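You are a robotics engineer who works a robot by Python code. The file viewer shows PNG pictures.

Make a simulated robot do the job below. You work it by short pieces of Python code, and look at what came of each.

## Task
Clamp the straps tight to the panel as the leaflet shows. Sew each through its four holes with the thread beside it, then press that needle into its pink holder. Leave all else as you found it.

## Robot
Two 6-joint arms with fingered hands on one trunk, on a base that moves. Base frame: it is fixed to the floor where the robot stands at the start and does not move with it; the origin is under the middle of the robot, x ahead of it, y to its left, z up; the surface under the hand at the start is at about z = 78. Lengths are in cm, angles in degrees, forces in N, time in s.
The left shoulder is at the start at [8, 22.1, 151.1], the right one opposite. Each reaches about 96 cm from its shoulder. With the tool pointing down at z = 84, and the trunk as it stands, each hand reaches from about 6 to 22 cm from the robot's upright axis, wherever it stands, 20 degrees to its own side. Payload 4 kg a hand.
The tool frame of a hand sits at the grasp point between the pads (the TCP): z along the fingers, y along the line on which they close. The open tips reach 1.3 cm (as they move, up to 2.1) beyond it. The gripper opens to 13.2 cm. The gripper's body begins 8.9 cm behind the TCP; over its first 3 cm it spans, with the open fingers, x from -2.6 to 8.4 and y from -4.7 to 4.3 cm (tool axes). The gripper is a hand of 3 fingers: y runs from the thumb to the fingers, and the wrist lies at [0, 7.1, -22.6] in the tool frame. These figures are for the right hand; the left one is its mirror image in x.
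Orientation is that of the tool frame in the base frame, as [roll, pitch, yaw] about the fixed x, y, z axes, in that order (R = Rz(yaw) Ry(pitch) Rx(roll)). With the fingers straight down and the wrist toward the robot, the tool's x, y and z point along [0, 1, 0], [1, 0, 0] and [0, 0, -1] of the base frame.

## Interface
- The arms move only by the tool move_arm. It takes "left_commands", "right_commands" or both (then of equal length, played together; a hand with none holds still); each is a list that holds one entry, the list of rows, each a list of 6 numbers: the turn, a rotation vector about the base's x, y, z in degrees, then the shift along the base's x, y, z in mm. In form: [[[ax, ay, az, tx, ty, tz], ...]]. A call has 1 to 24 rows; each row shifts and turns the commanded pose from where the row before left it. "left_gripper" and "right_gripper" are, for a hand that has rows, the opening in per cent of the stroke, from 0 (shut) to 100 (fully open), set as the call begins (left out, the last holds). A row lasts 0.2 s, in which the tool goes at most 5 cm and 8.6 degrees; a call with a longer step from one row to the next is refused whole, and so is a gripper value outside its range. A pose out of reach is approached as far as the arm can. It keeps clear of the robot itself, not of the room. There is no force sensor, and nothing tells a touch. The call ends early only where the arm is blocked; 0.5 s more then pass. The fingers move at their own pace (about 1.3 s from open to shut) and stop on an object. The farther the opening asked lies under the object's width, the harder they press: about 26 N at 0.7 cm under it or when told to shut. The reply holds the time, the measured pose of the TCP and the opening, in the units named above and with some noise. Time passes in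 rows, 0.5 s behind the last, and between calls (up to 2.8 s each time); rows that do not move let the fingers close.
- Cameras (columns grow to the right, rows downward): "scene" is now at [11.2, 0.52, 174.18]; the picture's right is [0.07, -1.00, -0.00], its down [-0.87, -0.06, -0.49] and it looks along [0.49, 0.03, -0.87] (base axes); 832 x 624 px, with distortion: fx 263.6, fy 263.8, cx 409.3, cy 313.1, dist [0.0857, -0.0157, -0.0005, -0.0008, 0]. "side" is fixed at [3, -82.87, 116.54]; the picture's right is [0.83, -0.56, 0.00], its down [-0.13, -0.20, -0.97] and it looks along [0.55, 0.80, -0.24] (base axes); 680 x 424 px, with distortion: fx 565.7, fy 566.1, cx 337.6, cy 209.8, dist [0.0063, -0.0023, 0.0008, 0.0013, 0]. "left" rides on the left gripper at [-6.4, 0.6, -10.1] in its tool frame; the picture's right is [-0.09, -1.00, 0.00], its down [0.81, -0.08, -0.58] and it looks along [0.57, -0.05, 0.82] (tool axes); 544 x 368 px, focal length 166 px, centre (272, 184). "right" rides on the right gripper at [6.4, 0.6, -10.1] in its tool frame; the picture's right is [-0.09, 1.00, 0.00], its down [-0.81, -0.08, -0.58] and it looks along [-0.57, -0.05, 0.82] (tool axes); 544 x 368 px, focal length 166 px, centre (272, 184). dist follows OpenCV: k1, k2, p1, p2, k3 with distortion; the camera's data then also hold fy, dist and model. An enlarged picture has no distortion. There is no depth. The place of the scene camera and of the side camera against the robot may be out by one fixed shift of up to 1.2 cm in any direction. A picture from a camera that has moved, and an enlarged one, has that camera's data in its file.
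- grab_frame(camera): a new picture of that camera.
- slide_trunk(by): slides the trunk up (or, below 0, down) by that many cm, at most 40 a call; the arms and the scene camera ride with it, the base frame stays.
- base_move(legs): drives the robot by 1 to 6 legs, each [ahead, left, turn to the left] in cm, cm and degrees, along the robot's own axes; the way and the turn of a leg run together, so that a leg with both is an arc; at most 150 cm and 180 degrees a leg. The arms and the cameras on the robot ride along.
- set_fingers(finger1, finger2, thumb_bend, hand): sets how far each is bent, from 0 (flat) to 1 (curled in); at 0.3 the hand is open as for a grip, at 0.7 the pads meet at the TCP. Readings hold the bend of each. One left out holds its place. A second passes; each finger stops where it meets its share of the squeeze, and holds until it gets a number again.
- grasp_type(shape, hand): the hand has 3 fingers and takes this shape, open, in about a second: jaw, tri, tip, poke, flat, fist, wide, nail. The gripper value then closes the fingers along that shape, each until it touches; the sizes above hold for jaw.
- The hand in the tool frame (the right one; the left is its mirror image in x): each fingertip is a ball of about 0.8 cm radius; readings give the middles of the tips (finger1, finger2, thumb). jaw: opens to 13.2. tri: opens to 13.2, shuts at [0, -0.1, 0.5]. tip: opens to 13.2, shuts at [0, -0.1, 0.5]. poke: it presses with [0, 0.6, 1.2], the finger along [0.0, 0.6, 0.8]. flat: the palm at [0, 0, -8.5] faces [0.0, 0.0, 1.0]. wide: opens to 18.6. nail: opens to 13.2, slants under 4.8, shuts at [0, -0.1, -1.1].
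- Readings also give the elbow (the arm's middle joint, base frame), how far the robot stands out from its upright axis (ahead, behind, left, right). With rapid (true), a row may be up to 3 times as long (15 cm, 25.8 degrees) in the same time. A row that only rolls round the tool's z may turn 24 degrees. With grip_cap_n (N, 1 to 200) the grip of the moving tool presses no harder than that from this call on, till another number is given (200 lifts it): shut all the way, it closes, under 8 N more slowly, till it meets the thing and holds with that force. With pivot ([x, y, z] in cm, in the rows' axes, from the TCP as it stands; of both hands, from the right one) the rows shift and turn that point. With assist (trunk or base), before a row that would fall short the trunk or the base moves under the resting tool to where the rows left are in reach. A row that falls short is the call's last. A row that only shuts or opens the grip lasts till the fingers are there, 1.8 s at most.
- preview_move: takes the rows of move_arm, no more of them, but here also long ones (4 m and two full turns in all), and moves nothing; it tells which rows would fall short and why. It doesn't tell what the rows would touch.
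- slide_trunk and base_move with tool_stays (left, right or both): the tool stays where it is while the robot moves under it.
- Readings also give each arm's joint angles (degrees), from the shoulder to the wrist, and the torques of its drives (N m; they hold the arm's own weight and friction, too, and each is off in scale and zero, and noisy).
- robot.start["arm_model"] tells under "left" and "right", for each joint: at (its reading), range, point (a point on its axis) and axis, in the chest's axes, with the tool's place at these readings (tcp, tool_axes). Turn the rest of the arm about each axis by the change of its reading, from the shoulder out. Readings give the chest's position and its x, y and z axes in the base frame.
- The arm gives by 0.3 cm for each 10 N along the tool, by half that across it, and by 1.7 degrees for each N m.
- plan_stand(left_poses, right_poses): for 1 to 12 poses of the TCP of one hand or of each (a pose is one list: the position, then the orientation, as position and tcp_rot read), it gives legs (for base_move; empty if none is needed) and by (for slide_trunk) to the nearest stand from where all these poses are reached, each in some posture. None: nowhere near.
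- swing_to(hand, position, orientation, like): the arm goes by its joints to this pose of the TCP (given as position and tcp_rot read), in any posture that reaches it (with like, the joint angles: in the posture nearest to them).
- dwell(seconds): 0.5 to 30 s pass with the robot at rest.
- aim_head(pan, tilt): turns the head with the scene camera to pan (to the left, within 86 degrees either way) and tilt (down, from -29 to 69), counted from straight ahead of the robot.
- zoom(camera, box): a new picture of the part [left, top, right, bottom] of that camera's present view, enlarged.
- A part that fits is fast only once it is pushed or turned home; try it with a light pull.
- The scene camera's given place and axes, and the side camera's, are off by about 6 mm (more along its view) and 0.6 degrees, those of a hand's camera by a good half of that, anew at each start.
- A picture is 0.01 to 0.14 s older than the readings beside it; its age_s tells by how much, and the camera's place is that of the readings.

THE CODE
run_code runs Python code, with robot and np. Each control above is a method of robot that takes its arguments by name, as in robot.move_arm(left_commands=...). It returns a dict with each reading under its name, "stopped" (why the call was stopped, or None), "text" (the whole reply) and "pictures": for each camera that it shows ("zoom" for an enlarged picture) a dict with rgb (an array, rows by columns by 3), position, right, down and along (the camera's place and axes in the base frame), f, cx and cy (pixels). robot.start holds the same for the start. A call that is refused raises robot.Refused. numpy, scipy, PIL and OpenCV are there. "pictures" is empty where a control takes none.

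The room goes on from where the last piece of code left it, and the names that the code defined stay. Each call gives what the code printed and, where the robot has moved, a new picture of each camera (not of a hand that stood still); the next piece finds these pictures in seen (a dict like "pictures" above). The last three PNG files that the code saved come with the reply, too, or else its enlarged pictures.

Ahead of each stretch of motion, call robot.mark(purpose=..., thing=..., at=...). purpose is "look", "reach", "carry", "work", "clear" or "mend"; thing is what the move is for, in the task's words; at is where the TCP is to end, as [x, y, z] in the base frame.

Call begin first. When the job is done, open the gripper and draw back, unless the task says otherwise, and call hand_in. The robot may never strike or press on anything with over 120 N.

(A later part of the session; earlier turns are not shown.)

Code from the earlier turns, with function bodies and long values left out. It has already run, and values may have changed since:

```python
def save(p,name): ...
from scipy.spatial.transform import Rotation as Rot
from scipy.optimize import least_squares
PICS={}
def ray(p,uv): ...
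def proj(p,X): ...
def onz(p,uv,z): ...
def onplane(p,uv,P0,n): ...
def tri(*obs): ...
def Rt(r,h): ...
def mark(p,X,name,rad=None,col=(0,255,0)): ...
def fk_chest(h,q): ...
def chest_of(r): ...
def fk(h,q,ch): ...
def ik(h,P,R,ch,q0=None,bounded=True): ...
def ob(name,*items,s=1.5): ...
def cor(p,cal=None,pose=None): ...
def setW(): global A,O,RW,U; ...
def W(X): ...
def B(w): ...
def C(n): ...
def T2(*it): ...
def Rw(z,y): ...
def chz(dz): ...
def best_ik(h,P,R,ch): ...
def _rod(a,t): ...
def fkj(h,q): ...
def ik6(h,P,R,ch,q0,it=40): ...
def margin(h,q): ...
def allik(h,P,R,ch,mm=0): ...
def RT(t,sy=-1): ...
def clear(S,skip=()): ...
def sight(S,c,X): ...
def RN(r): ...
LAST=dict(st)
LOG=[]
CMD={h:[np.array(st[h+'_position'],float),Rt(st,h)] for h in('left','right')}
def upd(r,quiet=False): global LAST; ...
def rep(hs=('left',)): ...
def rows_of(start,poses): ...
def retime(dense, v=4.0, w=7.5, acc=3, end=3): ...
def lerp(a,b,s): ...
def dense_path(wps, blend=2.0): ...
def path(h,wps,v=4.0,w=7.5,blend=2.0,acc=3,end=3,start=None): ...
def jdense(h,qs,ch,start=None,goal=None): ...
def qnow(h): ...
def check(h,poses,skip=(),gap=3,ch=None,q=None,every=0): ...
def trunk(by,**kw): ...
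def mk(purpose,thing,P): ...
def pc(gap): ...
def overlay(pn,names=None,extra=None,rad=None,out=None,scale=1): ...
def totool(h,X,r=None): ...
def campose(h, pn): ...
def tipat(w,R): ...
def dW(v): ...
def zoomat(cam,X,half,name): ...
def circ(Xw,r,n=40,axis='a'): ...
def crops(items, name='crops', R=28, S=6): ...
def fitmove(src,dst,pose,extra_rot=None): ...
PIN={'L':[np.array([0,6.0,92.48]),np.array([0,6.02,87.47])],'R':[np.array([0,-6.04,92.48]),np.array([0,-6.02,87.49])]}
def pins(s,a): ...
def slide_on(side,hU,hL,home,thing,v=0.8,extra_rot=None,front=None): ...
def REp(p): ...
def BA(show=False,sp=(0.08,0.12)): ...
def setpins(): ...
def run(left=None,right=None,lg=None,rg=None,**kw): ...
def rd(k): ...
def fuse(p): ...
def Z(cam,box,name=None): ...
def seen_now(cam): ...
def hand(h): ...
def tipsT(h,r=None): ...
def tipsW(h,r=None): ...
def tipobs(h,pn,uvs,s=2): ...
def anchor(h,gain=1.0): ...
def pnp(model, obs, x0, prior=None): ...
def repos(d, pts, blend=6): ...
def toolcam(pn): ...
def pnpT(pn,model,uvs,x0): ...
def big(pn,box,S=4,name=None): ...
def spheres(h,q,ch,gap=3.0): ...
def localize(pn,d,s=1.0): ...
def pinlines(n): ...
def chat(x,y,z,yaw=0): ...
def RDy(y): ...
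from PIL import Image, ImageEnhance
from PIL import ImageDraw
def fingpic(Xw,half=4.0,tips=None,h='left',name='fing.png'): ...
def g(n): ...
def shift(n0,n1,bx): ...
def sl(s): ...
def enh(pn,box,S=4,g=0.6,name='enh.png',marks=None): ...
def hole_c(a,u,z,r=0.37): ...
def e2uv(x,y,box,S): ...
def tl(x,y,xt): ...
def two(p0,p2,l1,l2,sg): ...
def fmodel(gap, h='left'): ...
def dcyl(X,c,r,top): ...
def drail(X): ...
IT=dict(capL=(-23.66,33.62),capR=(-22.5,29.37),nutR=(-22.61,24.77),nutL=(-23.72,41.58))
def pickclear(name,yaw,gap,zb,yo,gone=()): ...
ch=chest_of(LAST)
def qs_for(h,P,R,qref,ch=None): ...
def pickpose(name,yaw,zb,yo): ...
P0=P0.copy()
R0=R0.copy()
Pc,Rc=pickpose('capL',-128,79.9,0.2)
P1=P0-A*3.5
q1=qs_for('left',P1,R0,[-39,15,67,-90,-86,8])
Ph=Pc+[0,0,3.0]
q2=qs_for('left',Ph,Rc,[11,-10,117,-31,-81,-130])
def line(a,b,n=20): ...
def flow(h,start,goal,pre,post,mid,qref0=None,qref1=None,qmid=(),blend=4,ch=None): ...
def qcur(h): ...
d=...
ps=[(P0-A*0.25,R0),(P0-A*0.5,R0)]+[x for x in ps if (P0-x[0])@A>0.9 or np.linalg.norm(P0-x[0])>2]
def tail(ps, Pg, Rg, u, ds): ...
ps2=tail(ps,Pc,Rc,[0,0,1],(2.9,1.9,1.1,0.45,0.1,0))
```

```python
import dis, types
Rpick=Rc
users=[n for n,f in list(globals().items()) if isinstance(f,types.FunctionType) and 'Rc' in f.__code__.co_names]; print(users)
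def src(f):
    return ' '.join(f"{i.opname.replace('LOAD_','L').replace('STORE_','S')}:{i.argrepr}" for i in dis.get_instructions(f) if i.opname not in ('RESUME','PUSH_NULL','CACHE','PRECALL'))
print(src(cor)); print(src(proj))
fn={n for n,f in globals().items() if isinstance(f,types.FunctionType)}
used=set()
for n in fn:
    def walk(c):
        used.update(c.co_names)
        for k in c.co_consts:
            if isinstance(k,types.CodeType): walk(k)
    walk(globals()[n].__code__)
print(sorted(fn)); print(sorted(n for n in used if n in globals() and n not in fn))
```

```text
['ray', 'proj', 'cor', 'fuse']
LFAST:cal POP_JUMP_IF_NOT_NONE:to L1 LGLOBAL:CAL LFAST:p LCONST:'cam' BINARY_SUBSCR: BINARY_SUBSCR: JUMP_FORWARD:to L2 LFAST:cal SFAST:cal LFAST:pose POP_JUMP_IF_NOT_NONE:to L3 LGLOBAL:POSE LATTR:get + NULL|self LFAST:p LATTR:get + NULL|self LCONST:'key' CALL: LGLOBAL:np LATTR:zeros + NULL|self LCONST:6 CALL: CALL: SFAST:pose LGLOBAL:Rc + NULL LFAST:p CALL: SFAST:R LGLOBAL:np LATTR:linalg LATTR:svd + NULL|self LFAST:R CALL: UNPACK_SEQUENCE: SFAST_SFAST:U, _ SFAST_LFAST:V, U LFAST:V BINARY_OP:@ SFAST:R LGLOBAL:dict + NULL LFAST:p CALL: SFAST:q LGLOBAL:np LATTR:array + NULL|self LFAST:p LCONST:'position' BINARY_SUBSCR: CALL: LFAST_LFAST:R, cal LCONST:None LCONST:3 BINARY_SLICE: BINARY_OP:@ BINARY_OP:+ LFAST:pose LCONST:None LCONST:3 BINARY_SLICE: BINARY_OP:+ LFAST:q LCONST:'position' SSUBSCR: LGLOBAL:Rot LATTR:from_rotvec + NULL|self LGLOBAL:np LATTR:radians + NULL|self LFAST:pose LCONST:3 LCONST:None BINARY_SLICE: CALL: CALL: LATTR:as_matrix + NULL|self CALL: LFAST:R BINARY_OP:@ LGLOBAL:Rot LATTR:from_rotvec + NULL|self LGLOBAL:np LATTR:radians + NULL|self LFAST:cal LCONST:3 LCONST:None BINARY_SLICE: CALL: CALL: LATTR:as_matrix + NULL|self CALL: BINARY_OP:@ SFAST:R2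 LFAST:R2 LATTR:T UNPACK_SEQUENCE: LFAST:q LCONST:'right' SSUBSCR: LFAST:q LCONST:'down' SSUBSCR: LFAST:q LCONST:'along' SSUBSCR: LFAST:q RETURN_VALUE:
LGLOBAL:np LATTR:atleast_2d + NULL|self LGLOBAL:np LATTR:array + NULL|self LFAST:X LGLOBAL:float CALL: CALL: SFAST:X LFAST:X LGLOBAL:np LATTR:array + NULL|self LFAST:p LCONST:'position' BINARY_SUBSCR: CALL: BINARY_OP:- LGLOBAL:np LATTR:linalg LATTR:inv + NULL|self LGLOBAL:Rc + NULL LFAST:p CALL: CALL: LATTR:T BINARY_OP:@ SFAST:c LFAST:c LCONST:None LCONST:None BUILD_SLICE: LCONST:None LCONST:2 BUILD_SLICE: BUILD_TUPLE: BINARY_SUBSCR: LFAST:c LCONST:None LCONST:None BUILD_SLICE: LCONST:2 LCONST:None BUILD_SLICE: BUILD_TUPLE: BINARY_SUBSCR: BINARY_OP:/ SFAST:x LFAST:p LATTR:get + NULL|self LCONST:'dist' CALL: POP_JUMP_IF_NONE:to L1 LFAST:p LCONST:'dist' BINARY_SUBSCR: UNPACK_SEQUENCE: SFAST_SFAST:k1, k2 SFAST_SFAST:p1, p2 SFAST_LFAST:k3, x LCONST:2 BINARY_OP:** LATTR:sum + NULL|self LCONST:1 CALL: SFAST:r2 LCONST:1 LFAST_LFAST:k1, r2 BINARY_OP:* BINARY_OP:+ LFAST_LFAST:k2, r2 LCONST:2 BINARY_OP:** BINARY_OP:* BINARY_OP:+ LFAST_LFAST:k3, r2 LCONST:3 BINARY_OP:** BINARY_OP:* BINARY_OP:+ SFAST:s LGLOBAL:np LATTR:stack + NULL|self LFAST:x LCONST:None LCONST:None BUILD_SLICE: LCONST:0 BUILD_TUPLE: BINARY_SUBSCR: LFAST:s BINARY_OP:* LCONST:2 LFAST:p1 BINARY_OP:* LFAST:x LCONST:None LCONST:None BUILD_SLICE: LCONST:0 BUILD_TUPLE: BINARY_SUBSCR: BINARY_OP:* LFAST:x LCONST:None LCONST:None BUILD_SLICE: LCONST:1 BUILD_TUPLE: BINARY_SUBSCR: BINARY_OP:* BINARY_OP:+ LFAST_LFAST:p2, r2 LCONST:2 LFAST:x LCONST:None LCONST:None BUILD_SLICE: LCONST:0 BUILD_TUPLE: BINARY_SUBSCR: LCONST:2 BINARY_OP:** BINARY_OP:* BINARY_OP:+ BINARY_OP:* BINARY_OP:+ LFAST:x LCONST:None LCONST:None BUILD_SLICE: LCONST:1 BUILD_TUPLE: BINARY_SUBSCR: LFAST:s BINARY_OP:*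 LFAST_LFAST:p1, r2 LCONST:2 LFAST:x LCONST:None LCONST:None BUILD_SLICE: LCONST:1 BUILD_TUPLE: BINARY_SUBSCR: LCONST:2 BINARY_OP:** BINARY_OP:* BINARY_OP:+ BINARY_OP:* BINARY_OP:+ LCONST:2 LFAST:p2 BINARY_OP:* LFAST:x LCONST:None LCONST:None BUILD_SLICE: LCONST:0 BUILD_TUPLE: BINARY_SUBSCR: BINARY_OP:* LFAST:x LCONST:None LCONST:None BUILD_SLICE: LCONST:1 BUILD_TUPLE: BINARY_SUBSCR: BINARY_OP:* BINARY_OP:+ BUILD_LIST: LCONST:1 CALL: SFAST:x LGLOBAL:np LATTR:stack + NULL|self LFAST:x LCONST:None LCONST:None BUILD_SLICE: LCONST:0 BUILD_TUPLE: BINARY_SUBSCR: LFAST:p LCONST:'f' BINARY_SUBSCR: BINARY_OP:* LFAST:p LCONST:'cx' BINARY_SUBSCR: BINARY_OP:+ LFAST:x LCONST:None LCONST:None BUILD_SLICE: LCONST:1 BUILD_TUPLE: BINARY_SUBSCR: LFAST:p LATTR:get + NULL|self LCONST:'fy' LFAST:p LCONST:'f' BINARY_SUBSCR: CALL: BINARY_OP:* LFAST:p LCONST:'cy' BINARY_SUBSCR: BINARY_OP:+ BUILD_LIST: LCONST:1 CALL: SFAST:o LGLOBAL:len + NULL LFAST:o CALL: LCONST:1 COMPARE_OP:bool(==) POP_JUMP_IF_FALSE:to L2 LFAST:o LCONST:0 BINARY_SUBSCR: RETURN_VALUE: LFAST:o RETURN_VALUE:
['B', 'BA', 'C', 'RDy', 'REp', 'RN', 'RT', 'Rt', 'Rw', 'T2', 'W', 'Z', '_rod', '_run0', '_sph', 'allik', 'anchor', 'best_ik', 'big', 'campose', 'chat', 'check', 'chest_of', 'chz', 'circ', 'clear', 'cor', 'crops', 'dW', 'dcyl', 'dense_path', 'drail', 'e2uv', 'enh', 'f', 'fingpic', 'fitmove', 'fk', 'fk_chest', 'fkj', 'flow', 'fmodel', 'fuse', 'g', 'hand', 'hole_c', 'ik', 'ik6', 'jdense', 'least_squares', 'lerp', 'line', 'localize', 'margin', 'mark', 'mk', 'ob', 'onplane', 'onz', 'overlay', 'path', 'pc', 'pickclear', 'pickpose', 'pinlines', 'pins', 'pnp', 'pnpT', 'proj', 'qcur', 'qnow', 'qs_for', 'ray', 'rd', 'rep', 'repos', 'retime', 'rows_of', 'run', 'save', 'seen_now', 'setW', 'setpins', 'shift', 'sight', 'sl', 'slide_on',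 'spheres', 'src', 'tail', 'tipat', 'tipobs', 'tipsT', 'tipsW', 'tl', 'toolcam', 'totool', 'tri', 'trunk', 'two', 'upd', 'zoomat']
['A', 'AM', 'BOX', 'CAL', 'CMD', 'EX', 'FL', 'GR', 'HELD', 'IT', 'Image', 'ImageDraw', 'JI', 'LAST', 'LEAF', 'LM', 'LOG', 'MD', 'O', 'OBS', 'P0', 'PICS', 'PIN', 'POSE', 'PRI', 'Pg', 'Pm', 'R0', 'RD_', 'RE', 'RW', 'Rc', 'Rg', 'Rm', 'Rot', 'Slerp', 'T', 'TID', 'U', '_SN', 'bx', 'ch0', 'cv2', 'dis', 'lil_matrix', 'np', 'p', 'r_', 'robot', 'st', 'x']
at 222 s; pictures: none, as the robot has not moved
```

```python
def Rc(p): return np.array([p['right'],p['down'],p['along']],float).T
KEEP={n:v for n,v in globals().items() if (isinstance(v,types.FunctionType) and len(n)>1) or n in ('A','U','O','RW','B','C','W','Z','RE','REd','AM','FL','JI','MD','EX')}
def restore():
    for n,v in KEEP.items():
        if globals()[n] is not v: print('restored',n); globals()[n]=v
print(type(LOG),len(LOG))
zoomat('side',B([-23.6,33.6,80.3]),4.5,'k_s'); Z('left',[222,130,322,230],'k_l')
def tmark(pn,pts):
    return [np.array(proj(toolcam(pn),np.array(x,float))) for x in pts]
def enhT(pn,box,S=2,g=0.6,name='e1.png',marks=()):
    p=toolcam(pn); a=np.asarray(PICS[pn]['rgb']).astype(float)/255
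    a=a[box[1]:box[3],box[0]:box[2]]; a=(a-a.min())/(np.percentile(a,99.5)-a.min()); a=(np.clip(a,0,1)**g*255).astype(np.uint8)
    im=Image.fromarray(a).resize(((box[2]-box[0])*S,(box[3]-box[1])*S),Image.BICUBIC); d=ImageDraw.Draw(im)
    for X in marks:
        uv=(np.atleast_2d(proj(p,X))+0.5-np.array(box[:2]))*S
        for u,v in uv: d.ellipse([u-1,v-1,u+1,v+1],fill=(0,255,0))
    im.save(name)
def ringT(c,r,n=28): return np.array([np.array(c,float)+r*np.array([np.cos(t),np.sin(t),0]) for t in np.linspace(0,2*np.pi,n,endpoint=False)])
enhT('k_l',[100,0,444,300],3,marks=[ringT((0,0.2,0.04),0.8),ringT((0,0.2,0.04),0.34),ringT((0,0.2,1.25),1.125)])
```

```text
<class 'list'> 98
at 222 s; pictures: k_s.png, k_l.png, e1.png
```

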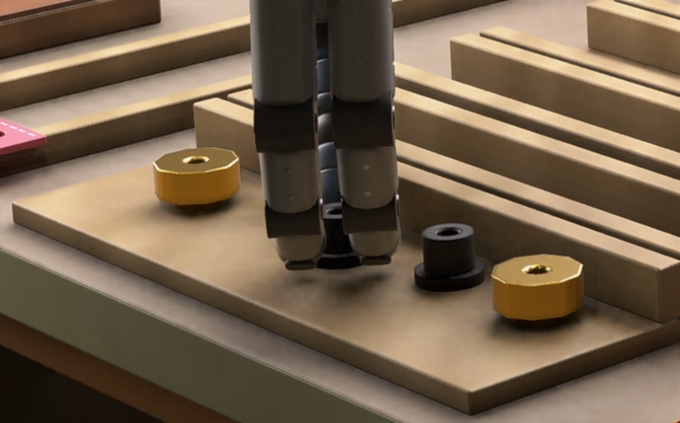

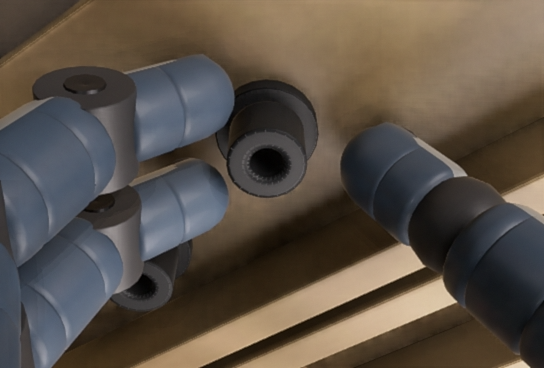

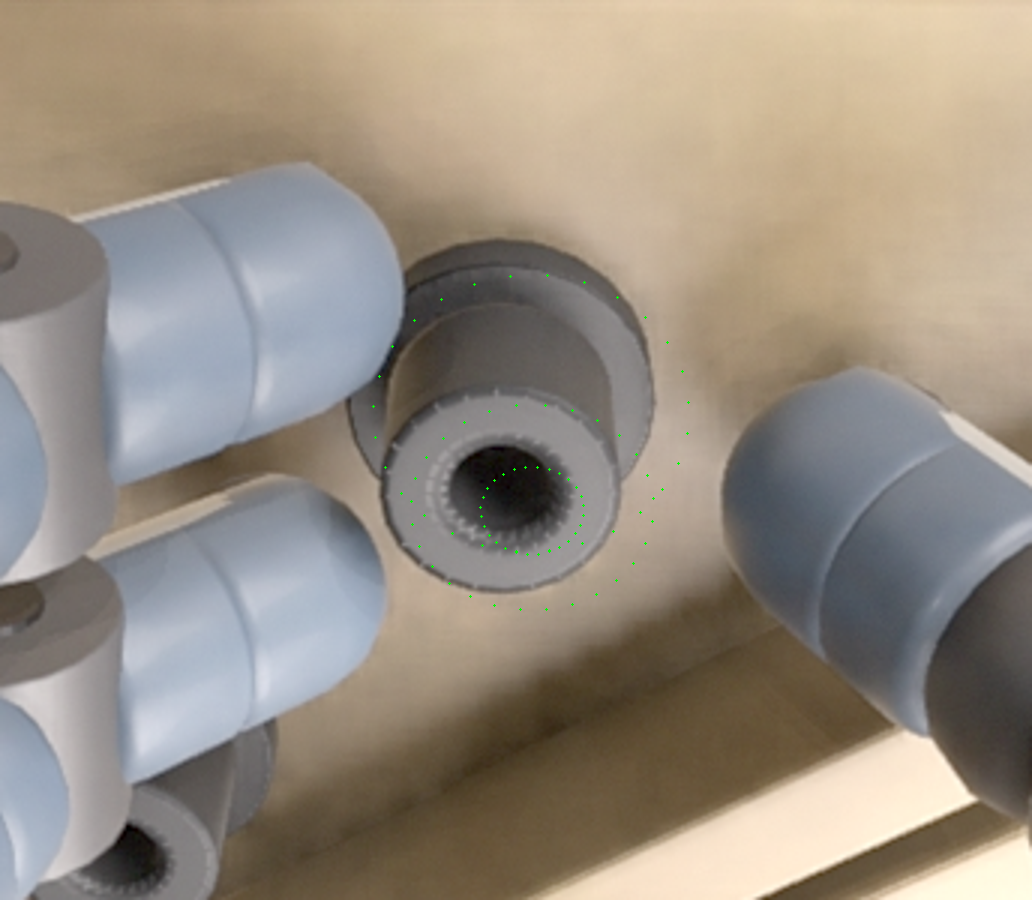

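```python
P0,R0=CMD['left']; P0=P0.copy(); R0=R0.copy()
P1=P0+R0@np.array([-0.05,0.2,0.24])
mk('reach','black cap',P1)
run(left=[(P1,R0)]*3,lg=0,grip_cap_n=10)
rep(); print(LAST['left_fingertips'])
Z('left',[222,130,322,230],'k_l')
enhT('k_l',[100,0,444,300],3,marks=[ringT((0,0.2,0.04),0.8),ringT((0,0.2,0.04),0.34),ringT((0,0.2,1.25),1.125)])
Ri=RN(110); hc=np.array([0,0.22,1.62])
Pi=B([-3.52-0.9,PIN['R'][1][1],PIN['R'][1][2]])-Ri@hc
d=flow('left',(P1,R0),(Pi,Ri),np.array([0,0,2.5]),-A*2.0,[B([-21,22,88]),B([-14,2,89])],qref1=[-34,16,72,-50,-68,50])
ps=retime(d,v=4.0,w=7.5,acc=4,end=4)
check('left',ps,gap=1.1,every=3)
```

```text
left t 223.6 W [-23.397  33.63   80.2  ] meas-cmd [ 0.303 -0.02   0.07 ] [ 0.2 -0.1  0.2] gap 0.44 q [  16.  -12.  119.  -30.  -80. -132.]
[[-1.27, 0.97, 0.65], [1.2, 1.02, 0.59], [0.0, -1.31, 0.53]]
   0 [-23.7  33.7  81.1] [  16.  -11.  119.  -30.  -81. -133.] [(-0.5, 'nuts', 'tip'), (0.8, 'rack', 'tip')]
   3 [-22.8  29.9  85.2] [  11.  -12.  127.  -31.  -87. -118.] [(3.4, 'nuts', 'tip'), (3.4, 'rack', 'tip')]
   6 [-21.1  22.9  87.5] [ -1. -15. 130. -36. -90. -88.] [(5.3, 'rack', 'tip'), (5.7, 'nuts', 'tip')]
   9 [-18.8  15.8  88.3] [-14. -15. 127. -40. -90. -54.] [(7.1, 'rack', 'tip'), (8.4, 'nuts', 'tip')]
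   12 [-16.4   8.7  88.7] [-26. -11. 118. -44. -89. -21.] [(8.1, 'holdL', 'tip'), (8.9, 'table', 'tip')]
   15 [-13.7   1.8  88.7] [-35.  -4. 105. -47. -86.  11.] [(7.1, 'table', 'cam'), (8.7, 'redL', 'tip')]
   18 [-9.9 -4.4 87.6] [-38.   6.  86. -50. -77.  41.] [(4.4, 'table', 'finger'), (5.0, 'redR', 'tip')]
   21 [-6.  -6.  87.3] [-36.  13.  76. -51. -70.  50.] [(1.2, 'redR', 'tip'), (3.1, 'pan', 'tip')]
left 22 rows; ikerr 0.0 joint margin (np.float64(17.0), 6, array([ -1., -15., 130., -36., -90., -88.])) max step 11 end q [-36.  13.  76. -51. -70.  50.] 
   clear [(-0.5, 'nuts', 'tip', 0), (0.8, 'rack', 'tip', 0), (1.2, 'redR', 'tip', 21), (1.8, 'table', 'tip', 0)]
at 224 s; pictures: scene, left, side, k_l.png, e1.png
```

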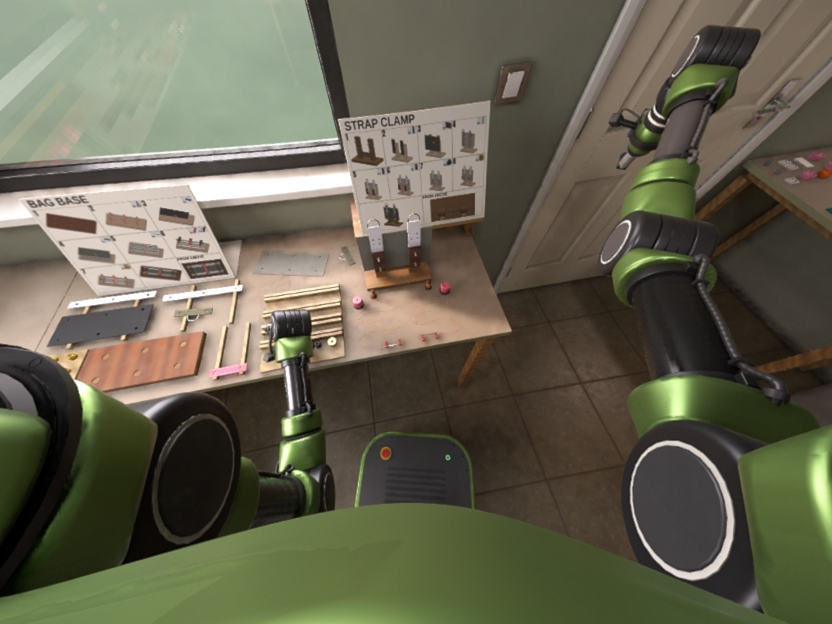

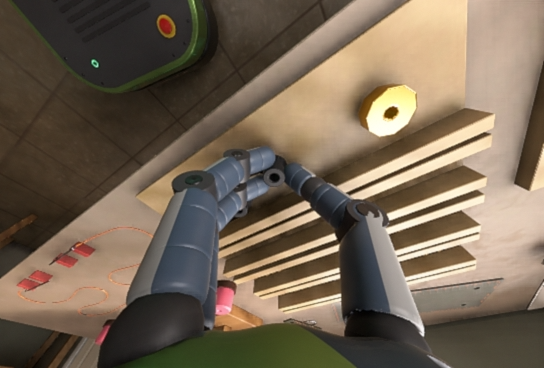

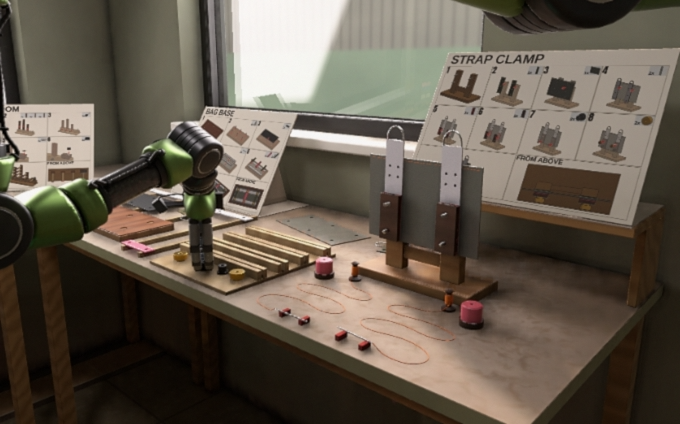

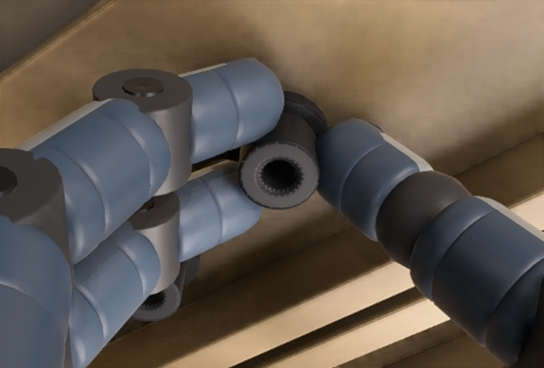

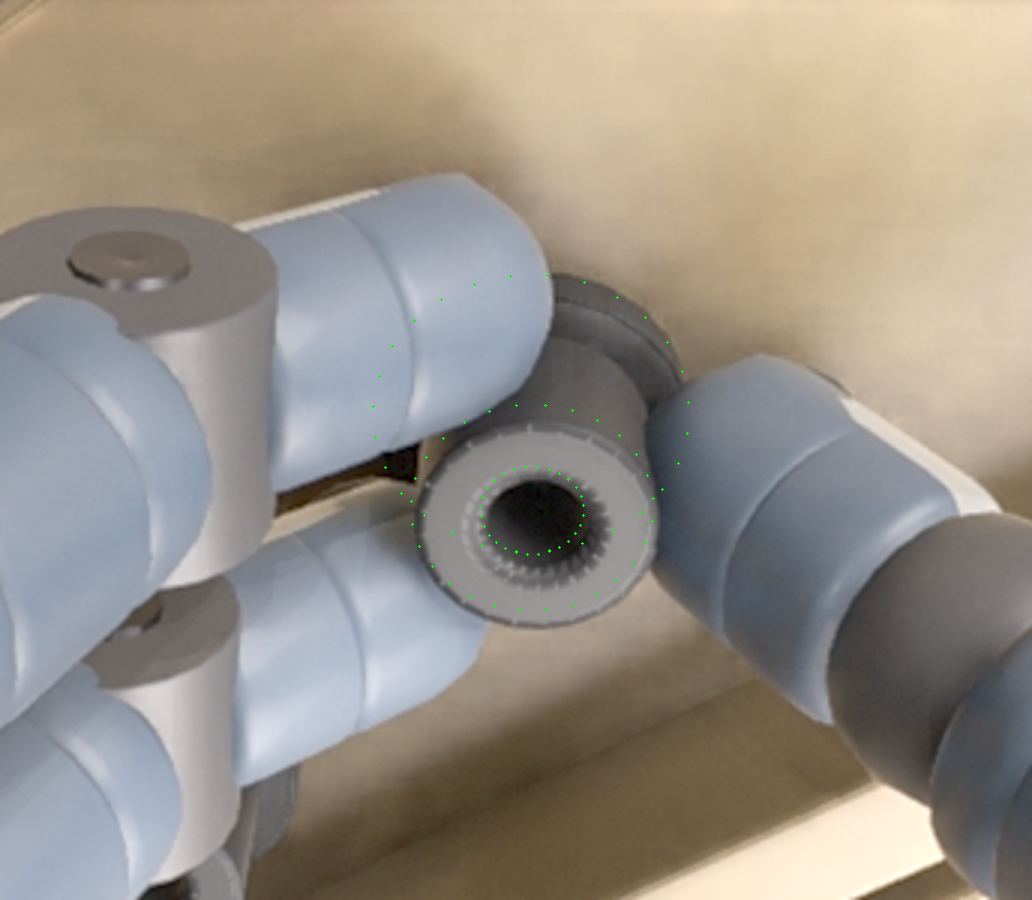

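```python
P1,R0=CMD['left']; P1=P1.copy(); R0=R0.copy()
hc=np.array([0.03,0.17,1.47])
Pi=B([-3.52-0.9-0.15,PIN['R'][1][1],PIN['R'][1][2]-0.1])-Ri@hc
d=flow('left',(P1,R0),(Pi,Ri),np.array([0,0,2.5]),-A*2.0,[B([-21,22,88]),B([-14,2,89])],qref1=[-34,16,72,-50,-68,50])
ps=retime(d,v=4.0,w=7.5,acc=4,end=4)
ps=tail(ps,Pi,Ri,-A,(1.2,0.5,0.12,0))
mk('carry','black cap',Pi)
run(left=ps)
rep(); print(LAST['left_fingertips'])
Xp=B([-4.2,-6.03,87.5])
zoomat('side',Xp,4.5,'k_s'); zoomat('scene',Xp,5,'k_h'); Z('left',[222,115,322,215],'k_l')
```

```text
left t 228.9 W [-5.842 -6.059 87.33 ] meas-cmd [ 0.198 -0.058  0.106] [0.1 0.5 0.1] gap 0.34 q [-36.  12.  78. -50. -71.  50.]
[[-1.15, 0.9, 0.56], [1.2, 1.02, 0.59], [-0.03, -1.17, 0.37]]
at 229 s; pictures: scene, left, side, k_s.png, k_h.png, k_l.png
```

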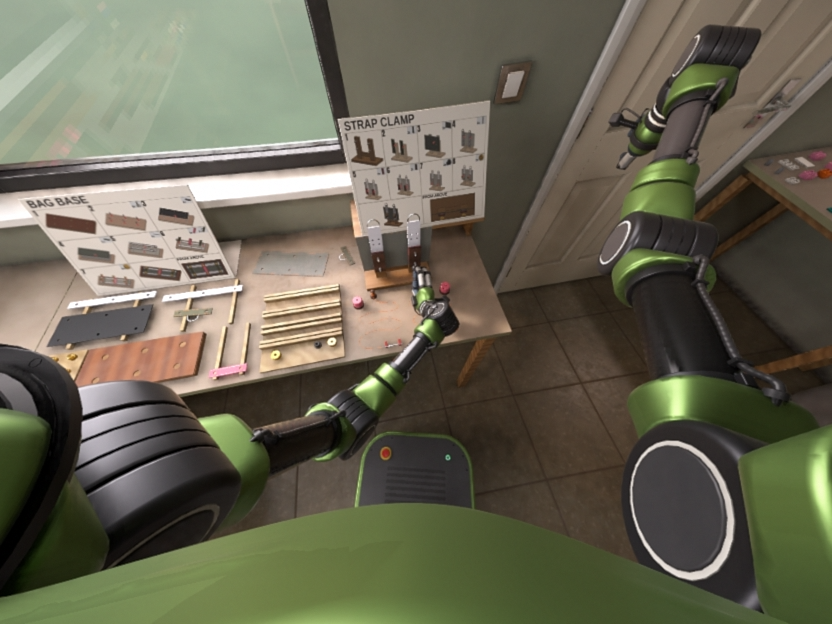

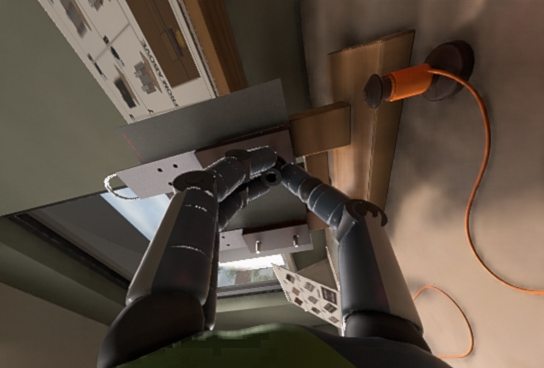

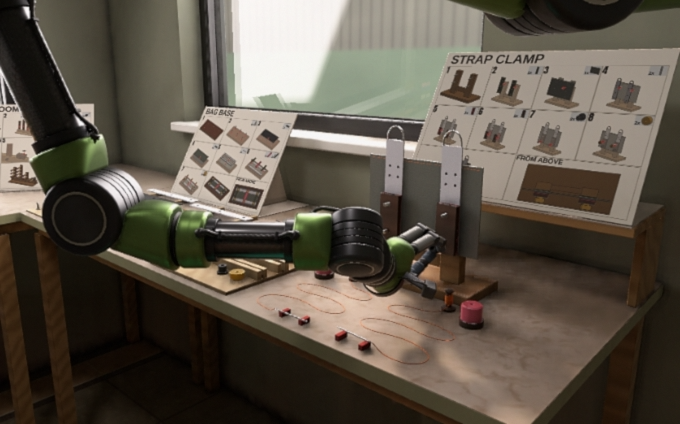

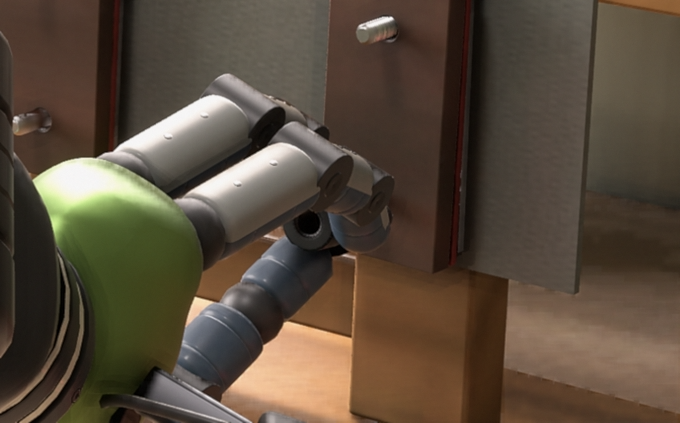

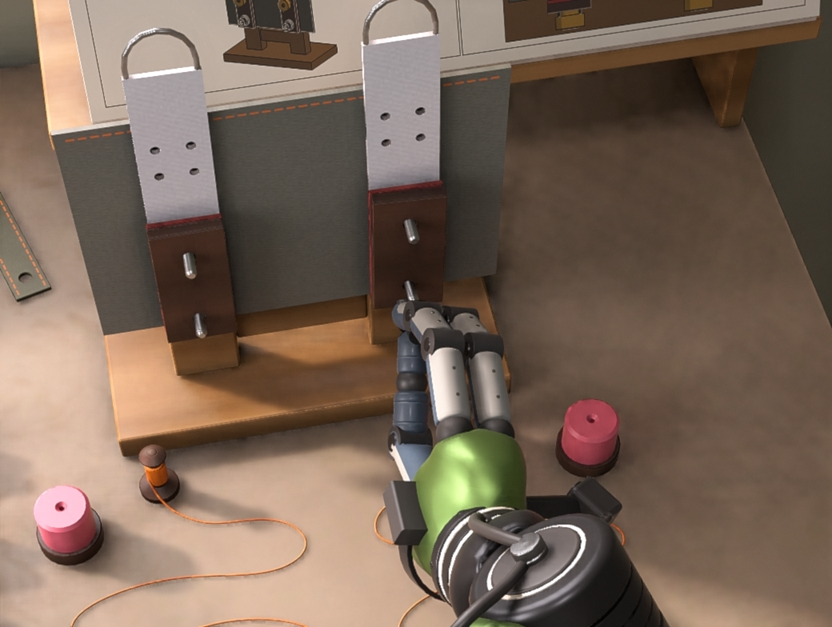

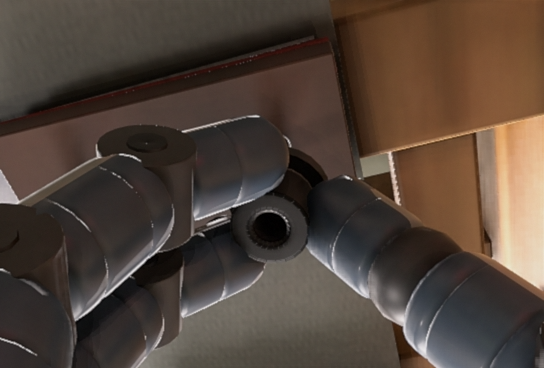

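```python
tc=toolcam('k_l')
for z in (-0.25,-0.13,0.0): print(z,onplane(tc,(270,227),np.array([0,0,z]),np.array([0,0,1.])))
enhT('k_l',[150,80,420,320],4,g=0.45,marks=[ringT((0.03,0.35,-0.13),0.8),ringT((0.03,0.35,1.07),1.125),ringT((0.03,0.35,1.47),1.125),ringT((0.03,0.35,1.07),0.8)])
Pm,Rm=hand('left')
mks=[hole_c(-5.97,*PIN['R'][1][-2:],r=0.8),hole_c(-5.97,*PIN['R'][1][-2:],r=0.34),hole_c(-4.77,*PIN['R'][1][-2:],r=1.125),hole_c(-3.52,*PIN['R'][0][-2:],r=0.2),hole_c(-3.52,*PIN['R'][1][-2:],r=0.2)]
enh('k_s',[240,0,440,300],4,name='e2.png',marks=mks,g=0.45)
enh('k_h',[360,200,500,370],6,name='e3.png',marks=mks,g=0.5);
```

```text
-0.25 [-0.129  0.349 -0.25 ]
-0.13 [-0.053  0.342 -0.13 ]
0.0 [0.03  0.335 0.   ]
at 229 s; pictures: e1.png, e2.png, e3.png
```

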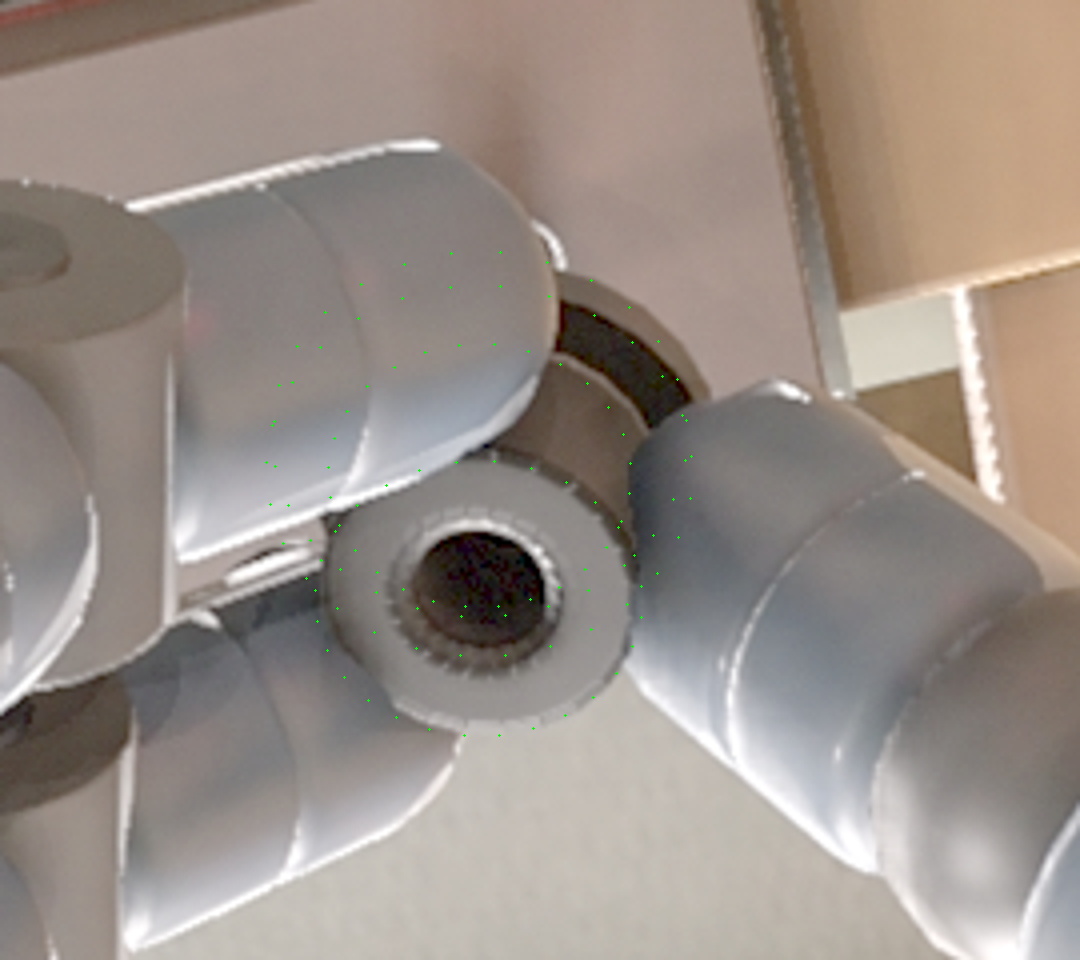

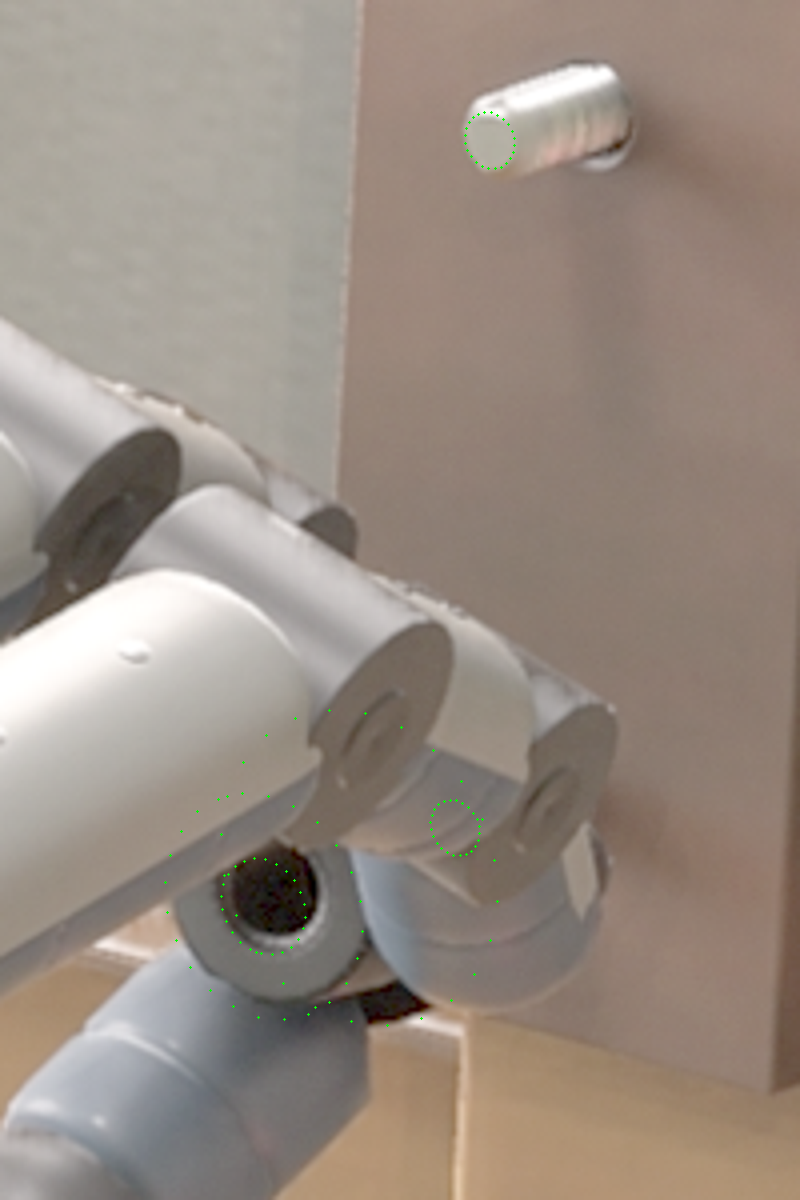

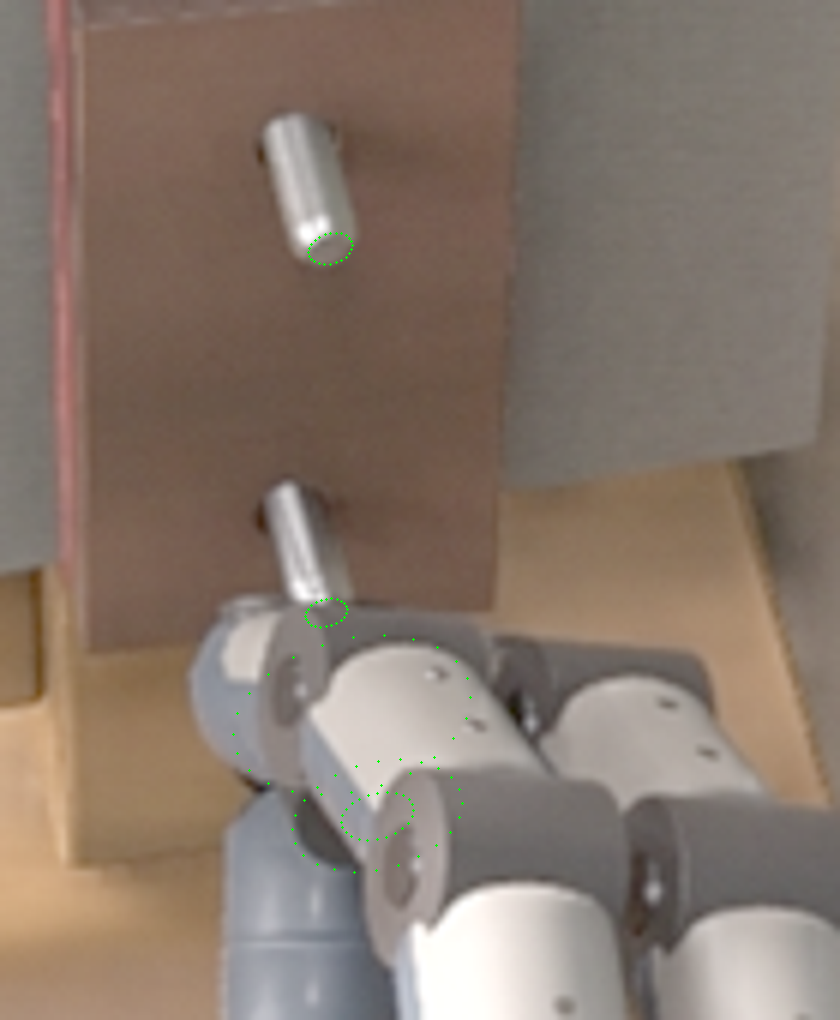

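```python
def ringfit(cam,rings,x0,prior=None):
    # rings: list of (dz, r, [uv...]); pose: top centre xyz, tilt rx, ry (deg) in the camera dict's frame (axis=+z)
    tt=np.linspace(0,2*np.pi,360)
    def res(x):
        R=Rot.from_rotvec(np.radians([x[3],x[4],0])).as_matrix(); o=[]
        for dz,r,uvs in rings:
            X=x[:3]+np.c_[r*np.cos(tt),r*np.sin(tt),np.full(360,dz)]@R.T
            uv=proj(cam,X); c=uv.mean(0)
            for q in uvs:
                dd=np.linalg.norm(uv-q,axis=1); i=dd.argmin(); t=uv[(i+1)%359]-uv[i-1 if i else -2]; n=np.array([t[1],-t[0]]); n/=np.linalg.norm(n)
                o.append(n@(q-uv[i]))
        if prior: o+=[(x[k]-m)/s for k,(m,s) in prior.items()]
        return np.array(o)
    s=least_squares(res,np.array(x0,float),diff_step=None,x_scale=[.1,.1,.1,1,1]); R=Rot.from_rotvec(np.radians([s.x[3],s.x[4],0])).as_matrix()
    print('fit',np.round(s.x,3),'res',np.abs(s.fun).max().round(2)); return s.x[:3],R[:,2]
def E(pts,box,S): return [np.array(e2uv(x,y,box,S)) for x,y in pts]
bx=[150,80]
rings=[(0,0.8,E([(325,590),(632,590),(480,452),(490,727),(390,700),(580,490)],bx,4)),(1.2,0.8,E([(556,354),(600,375),(645,428)],bx,4)),
 (1.2,1.125,E([(560,298),(620,325),(665,365),(693,402)],bx,4)),(1.6,1.125,E([(570,272),(620,290),(670,335),(710,392)],bx,4))]
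c0,ax=ringfit(tc,rings,[0,0.3,0,0,0]); print(c0+1.6*ax)
c0,ax=ringfit(tc,rings,[0,0.3,0,0,0],prior={2:(-0.1,0.05)}); print(c0+1.6*ax)
print('W top',W(Pm+Rm@c0),'W face',W(Pm+Rm@(c0+1.6*ax)))
for a in (-6.05,-5.95,-5.85): print(W(onplane(C('k_s'),e2uv(268+2,896,[240,0],4),B([a,0,0]),A)))
```

```text
fit [0.184 0.345 0.209 8.677 1.699] res 1.25
[0.232 0.104 1.79 ]
fit [ 0.06   0.358 -0.011  7.825  2.325] res 1.88
[0.124 0.14  1.573]
W top [-5.991 -6.048 87.627] W face [-4.41  -5.91  87.431]
[-6.05  -6.129 87.613]
[-5.95  -6.066 87.576]
[-5.85  -6.003 87.538]
at 229 s; pictures: none, as the robot has not moved
```

```python
P0,R0=CMD['left']; P0=P0.copy(); R0=R0.copy()
fT=np.array([0.1,0.11,1.57])
R1=R0@Rot.from_rotvec(np.radians([-8,-1,0])).as_matrix()
F0=P0+R0@fT; corr=dW(np.array([0,-6.03+5.95,87.494-87.39]))
def at(da,s): 
    R=lerp((P0,R0),(P0,R1),s)[1]; return (F0+corr*s+A*da-R@fT,R)
ps=[at(0.1,0.4),at(0.25,0.8),at(0.45,1),at(0.65,1),at(0.85,1),at(1.1,1),at(1.35,1)]
mk('carry','black cap',ps[-1][0])
run(left=ps)
rep(); print(LAST['left_fingertips'],LAST['left_joint torques'])
zoomat('side',Xp,4.5,'k_s'); Z('left',[222,115,322,215],'k_l')
mks=[hole_c(-4.6,*PIN['R'][1][-2:],r=0.8),hole_c(-4.6,*PIN['R'][1][-2:],r=0.34),hole_c(-3.4,*PIN['R'][1][-2:],r=1.125),hole_c(-3.52,*PIN['R'][0][-2:],r=0.2)]
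enh('k_s',[240,100,440,300],4,name='e2.png',marks=mks,g=0.45)
enhT('k_l',[150,80,420,320],4,g=0.45)
```

```text
left t 230.8 W [-4.462 -6.016 87.09 ] meas-cmd [ 0.199 -0.036 -0.043] [-0.3  0.2 -0.1] gap 0.36 q [-34.  12.  73. -58. -61.  55.]
[[-1.15, 0.9, 0.56], [1.2, 1.02, 0.59], [-0.03, -1.17, 0.37]] [5.43, 11.74, 0.54, 8.94, -1.0, -0.19, 0.12]
at 231 s; pictures: scene, left, side, k_l.png, e2.png, e1.png
```

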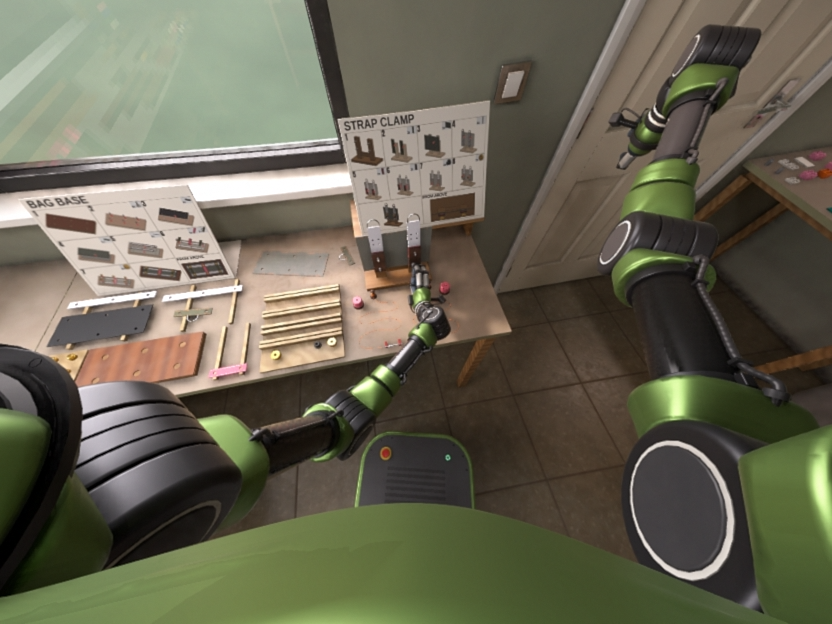

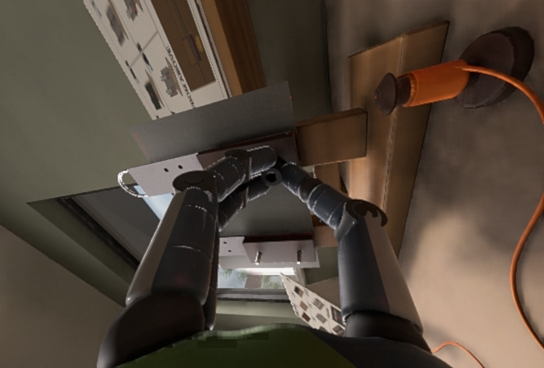

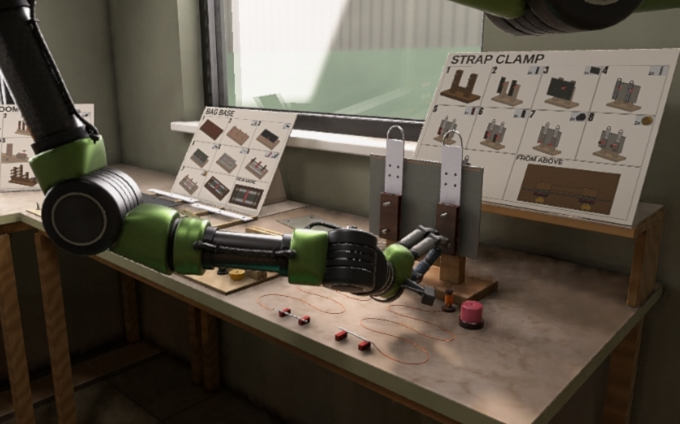

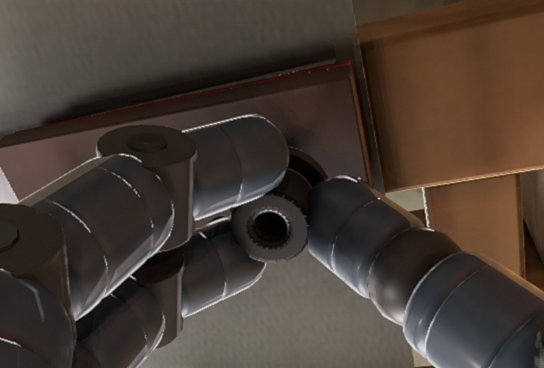

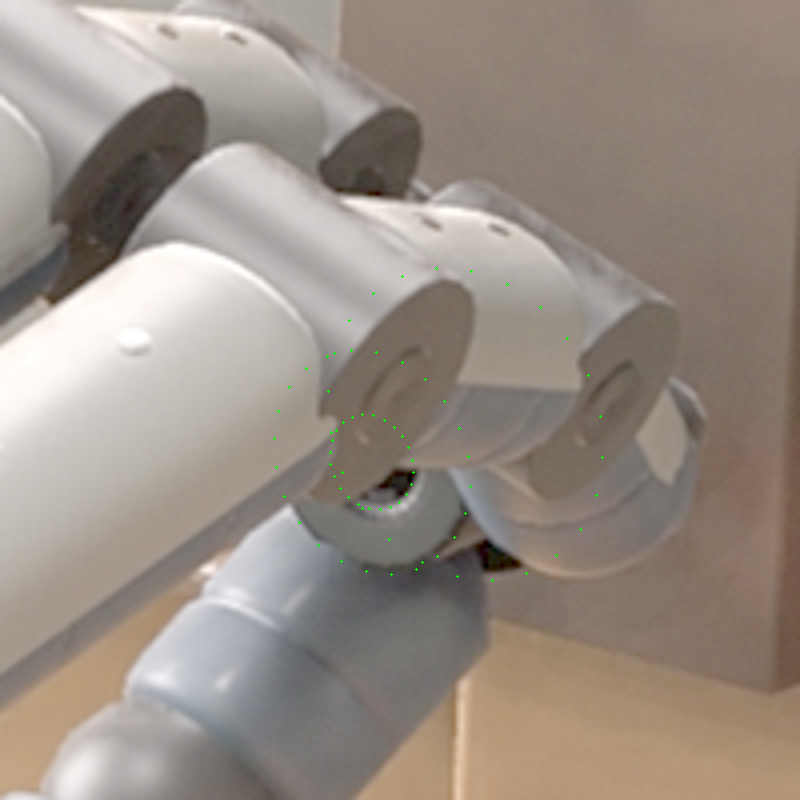

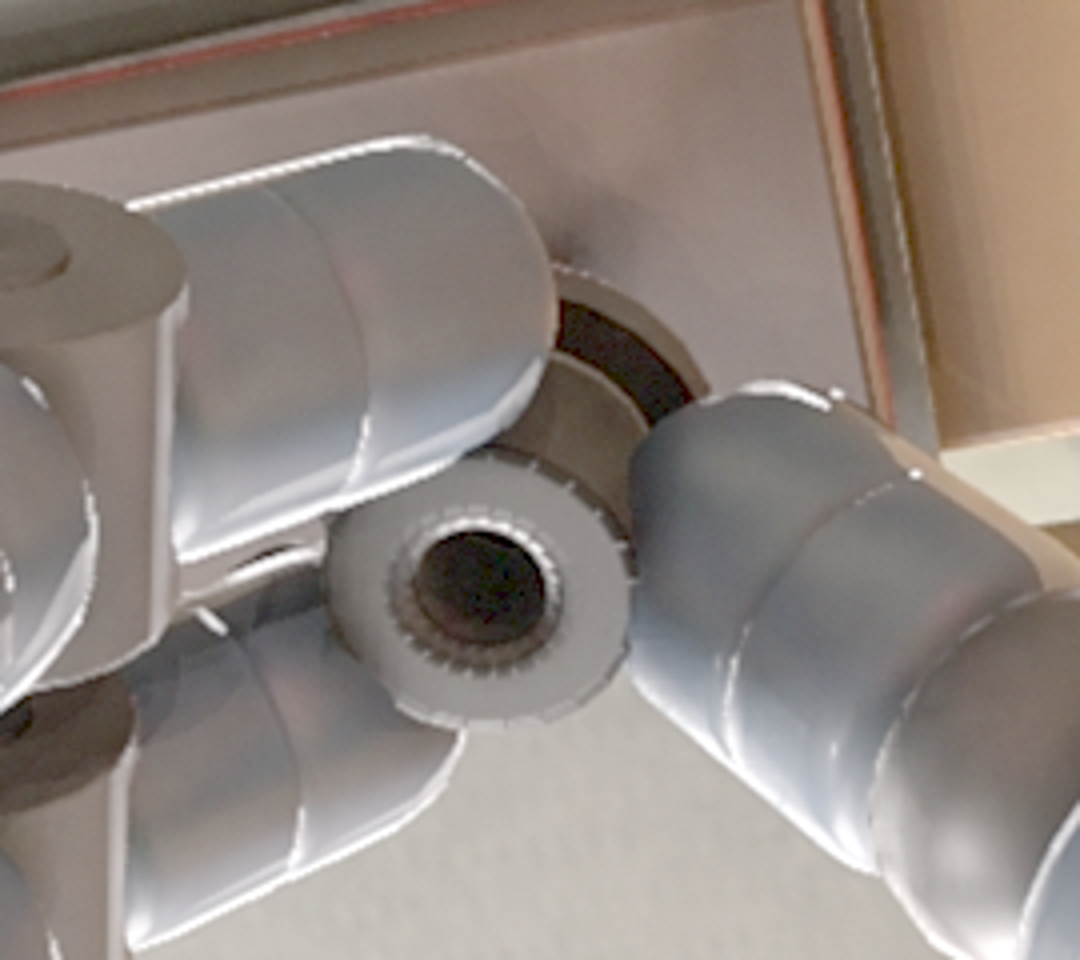

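```python
P0,R0=CMD['left']; P0=P0.copy(); R0=R0.copy()
ps=[(P0+A*d_,R0) for d_ in (0.25,0.55,0.8,1.0,1.2,1.35,1.45)]
mk('work','black cap',ps[-1][0])
run(left=ps)
rep(); print(LAST['left_fingertips'],LAST['left_joint torques'])
zoomat('side',Xp,4.5,'k_s'); Z('left',[222,115,322,215],'k_l')
mks=[hole_c(-3.5,*PIN['R'][1][-2:],r=0.8),hole_c(-3.5,*PIN['R'][1][-2:],r=0.34),hole_c(-2.3,*PIN['R'][1][-2:],r=1.125),hole_c(-3.52,*PIN['R'][0][-2:],r=0.2)]
enh('k_s',[260,100,460,300],4,name='e2.png',marks=mks,g=0.45)
enhT('k_l',[150,80,420,320],4,g=0.45)
```

```text
left t 232.6 W [-3.711 -5.933 87.05 ] meas-cmd [-0.5    0.047 -0.083] [-0.2  0.3 -0.1] gap 0.47 q [-34.  13.  71. -58. -60.  55.]
[[-1.16, 1.0, 0.51], [1.2, 1.02, 0.59], [-0.01, -1.15, 0.3]] [9.88, 16.43, 0.56, 8.86, -1.25, 0.54, -0.01]
at 233 s; pictures: scene, left, side, k_l.png, e2.png, e1.png
```

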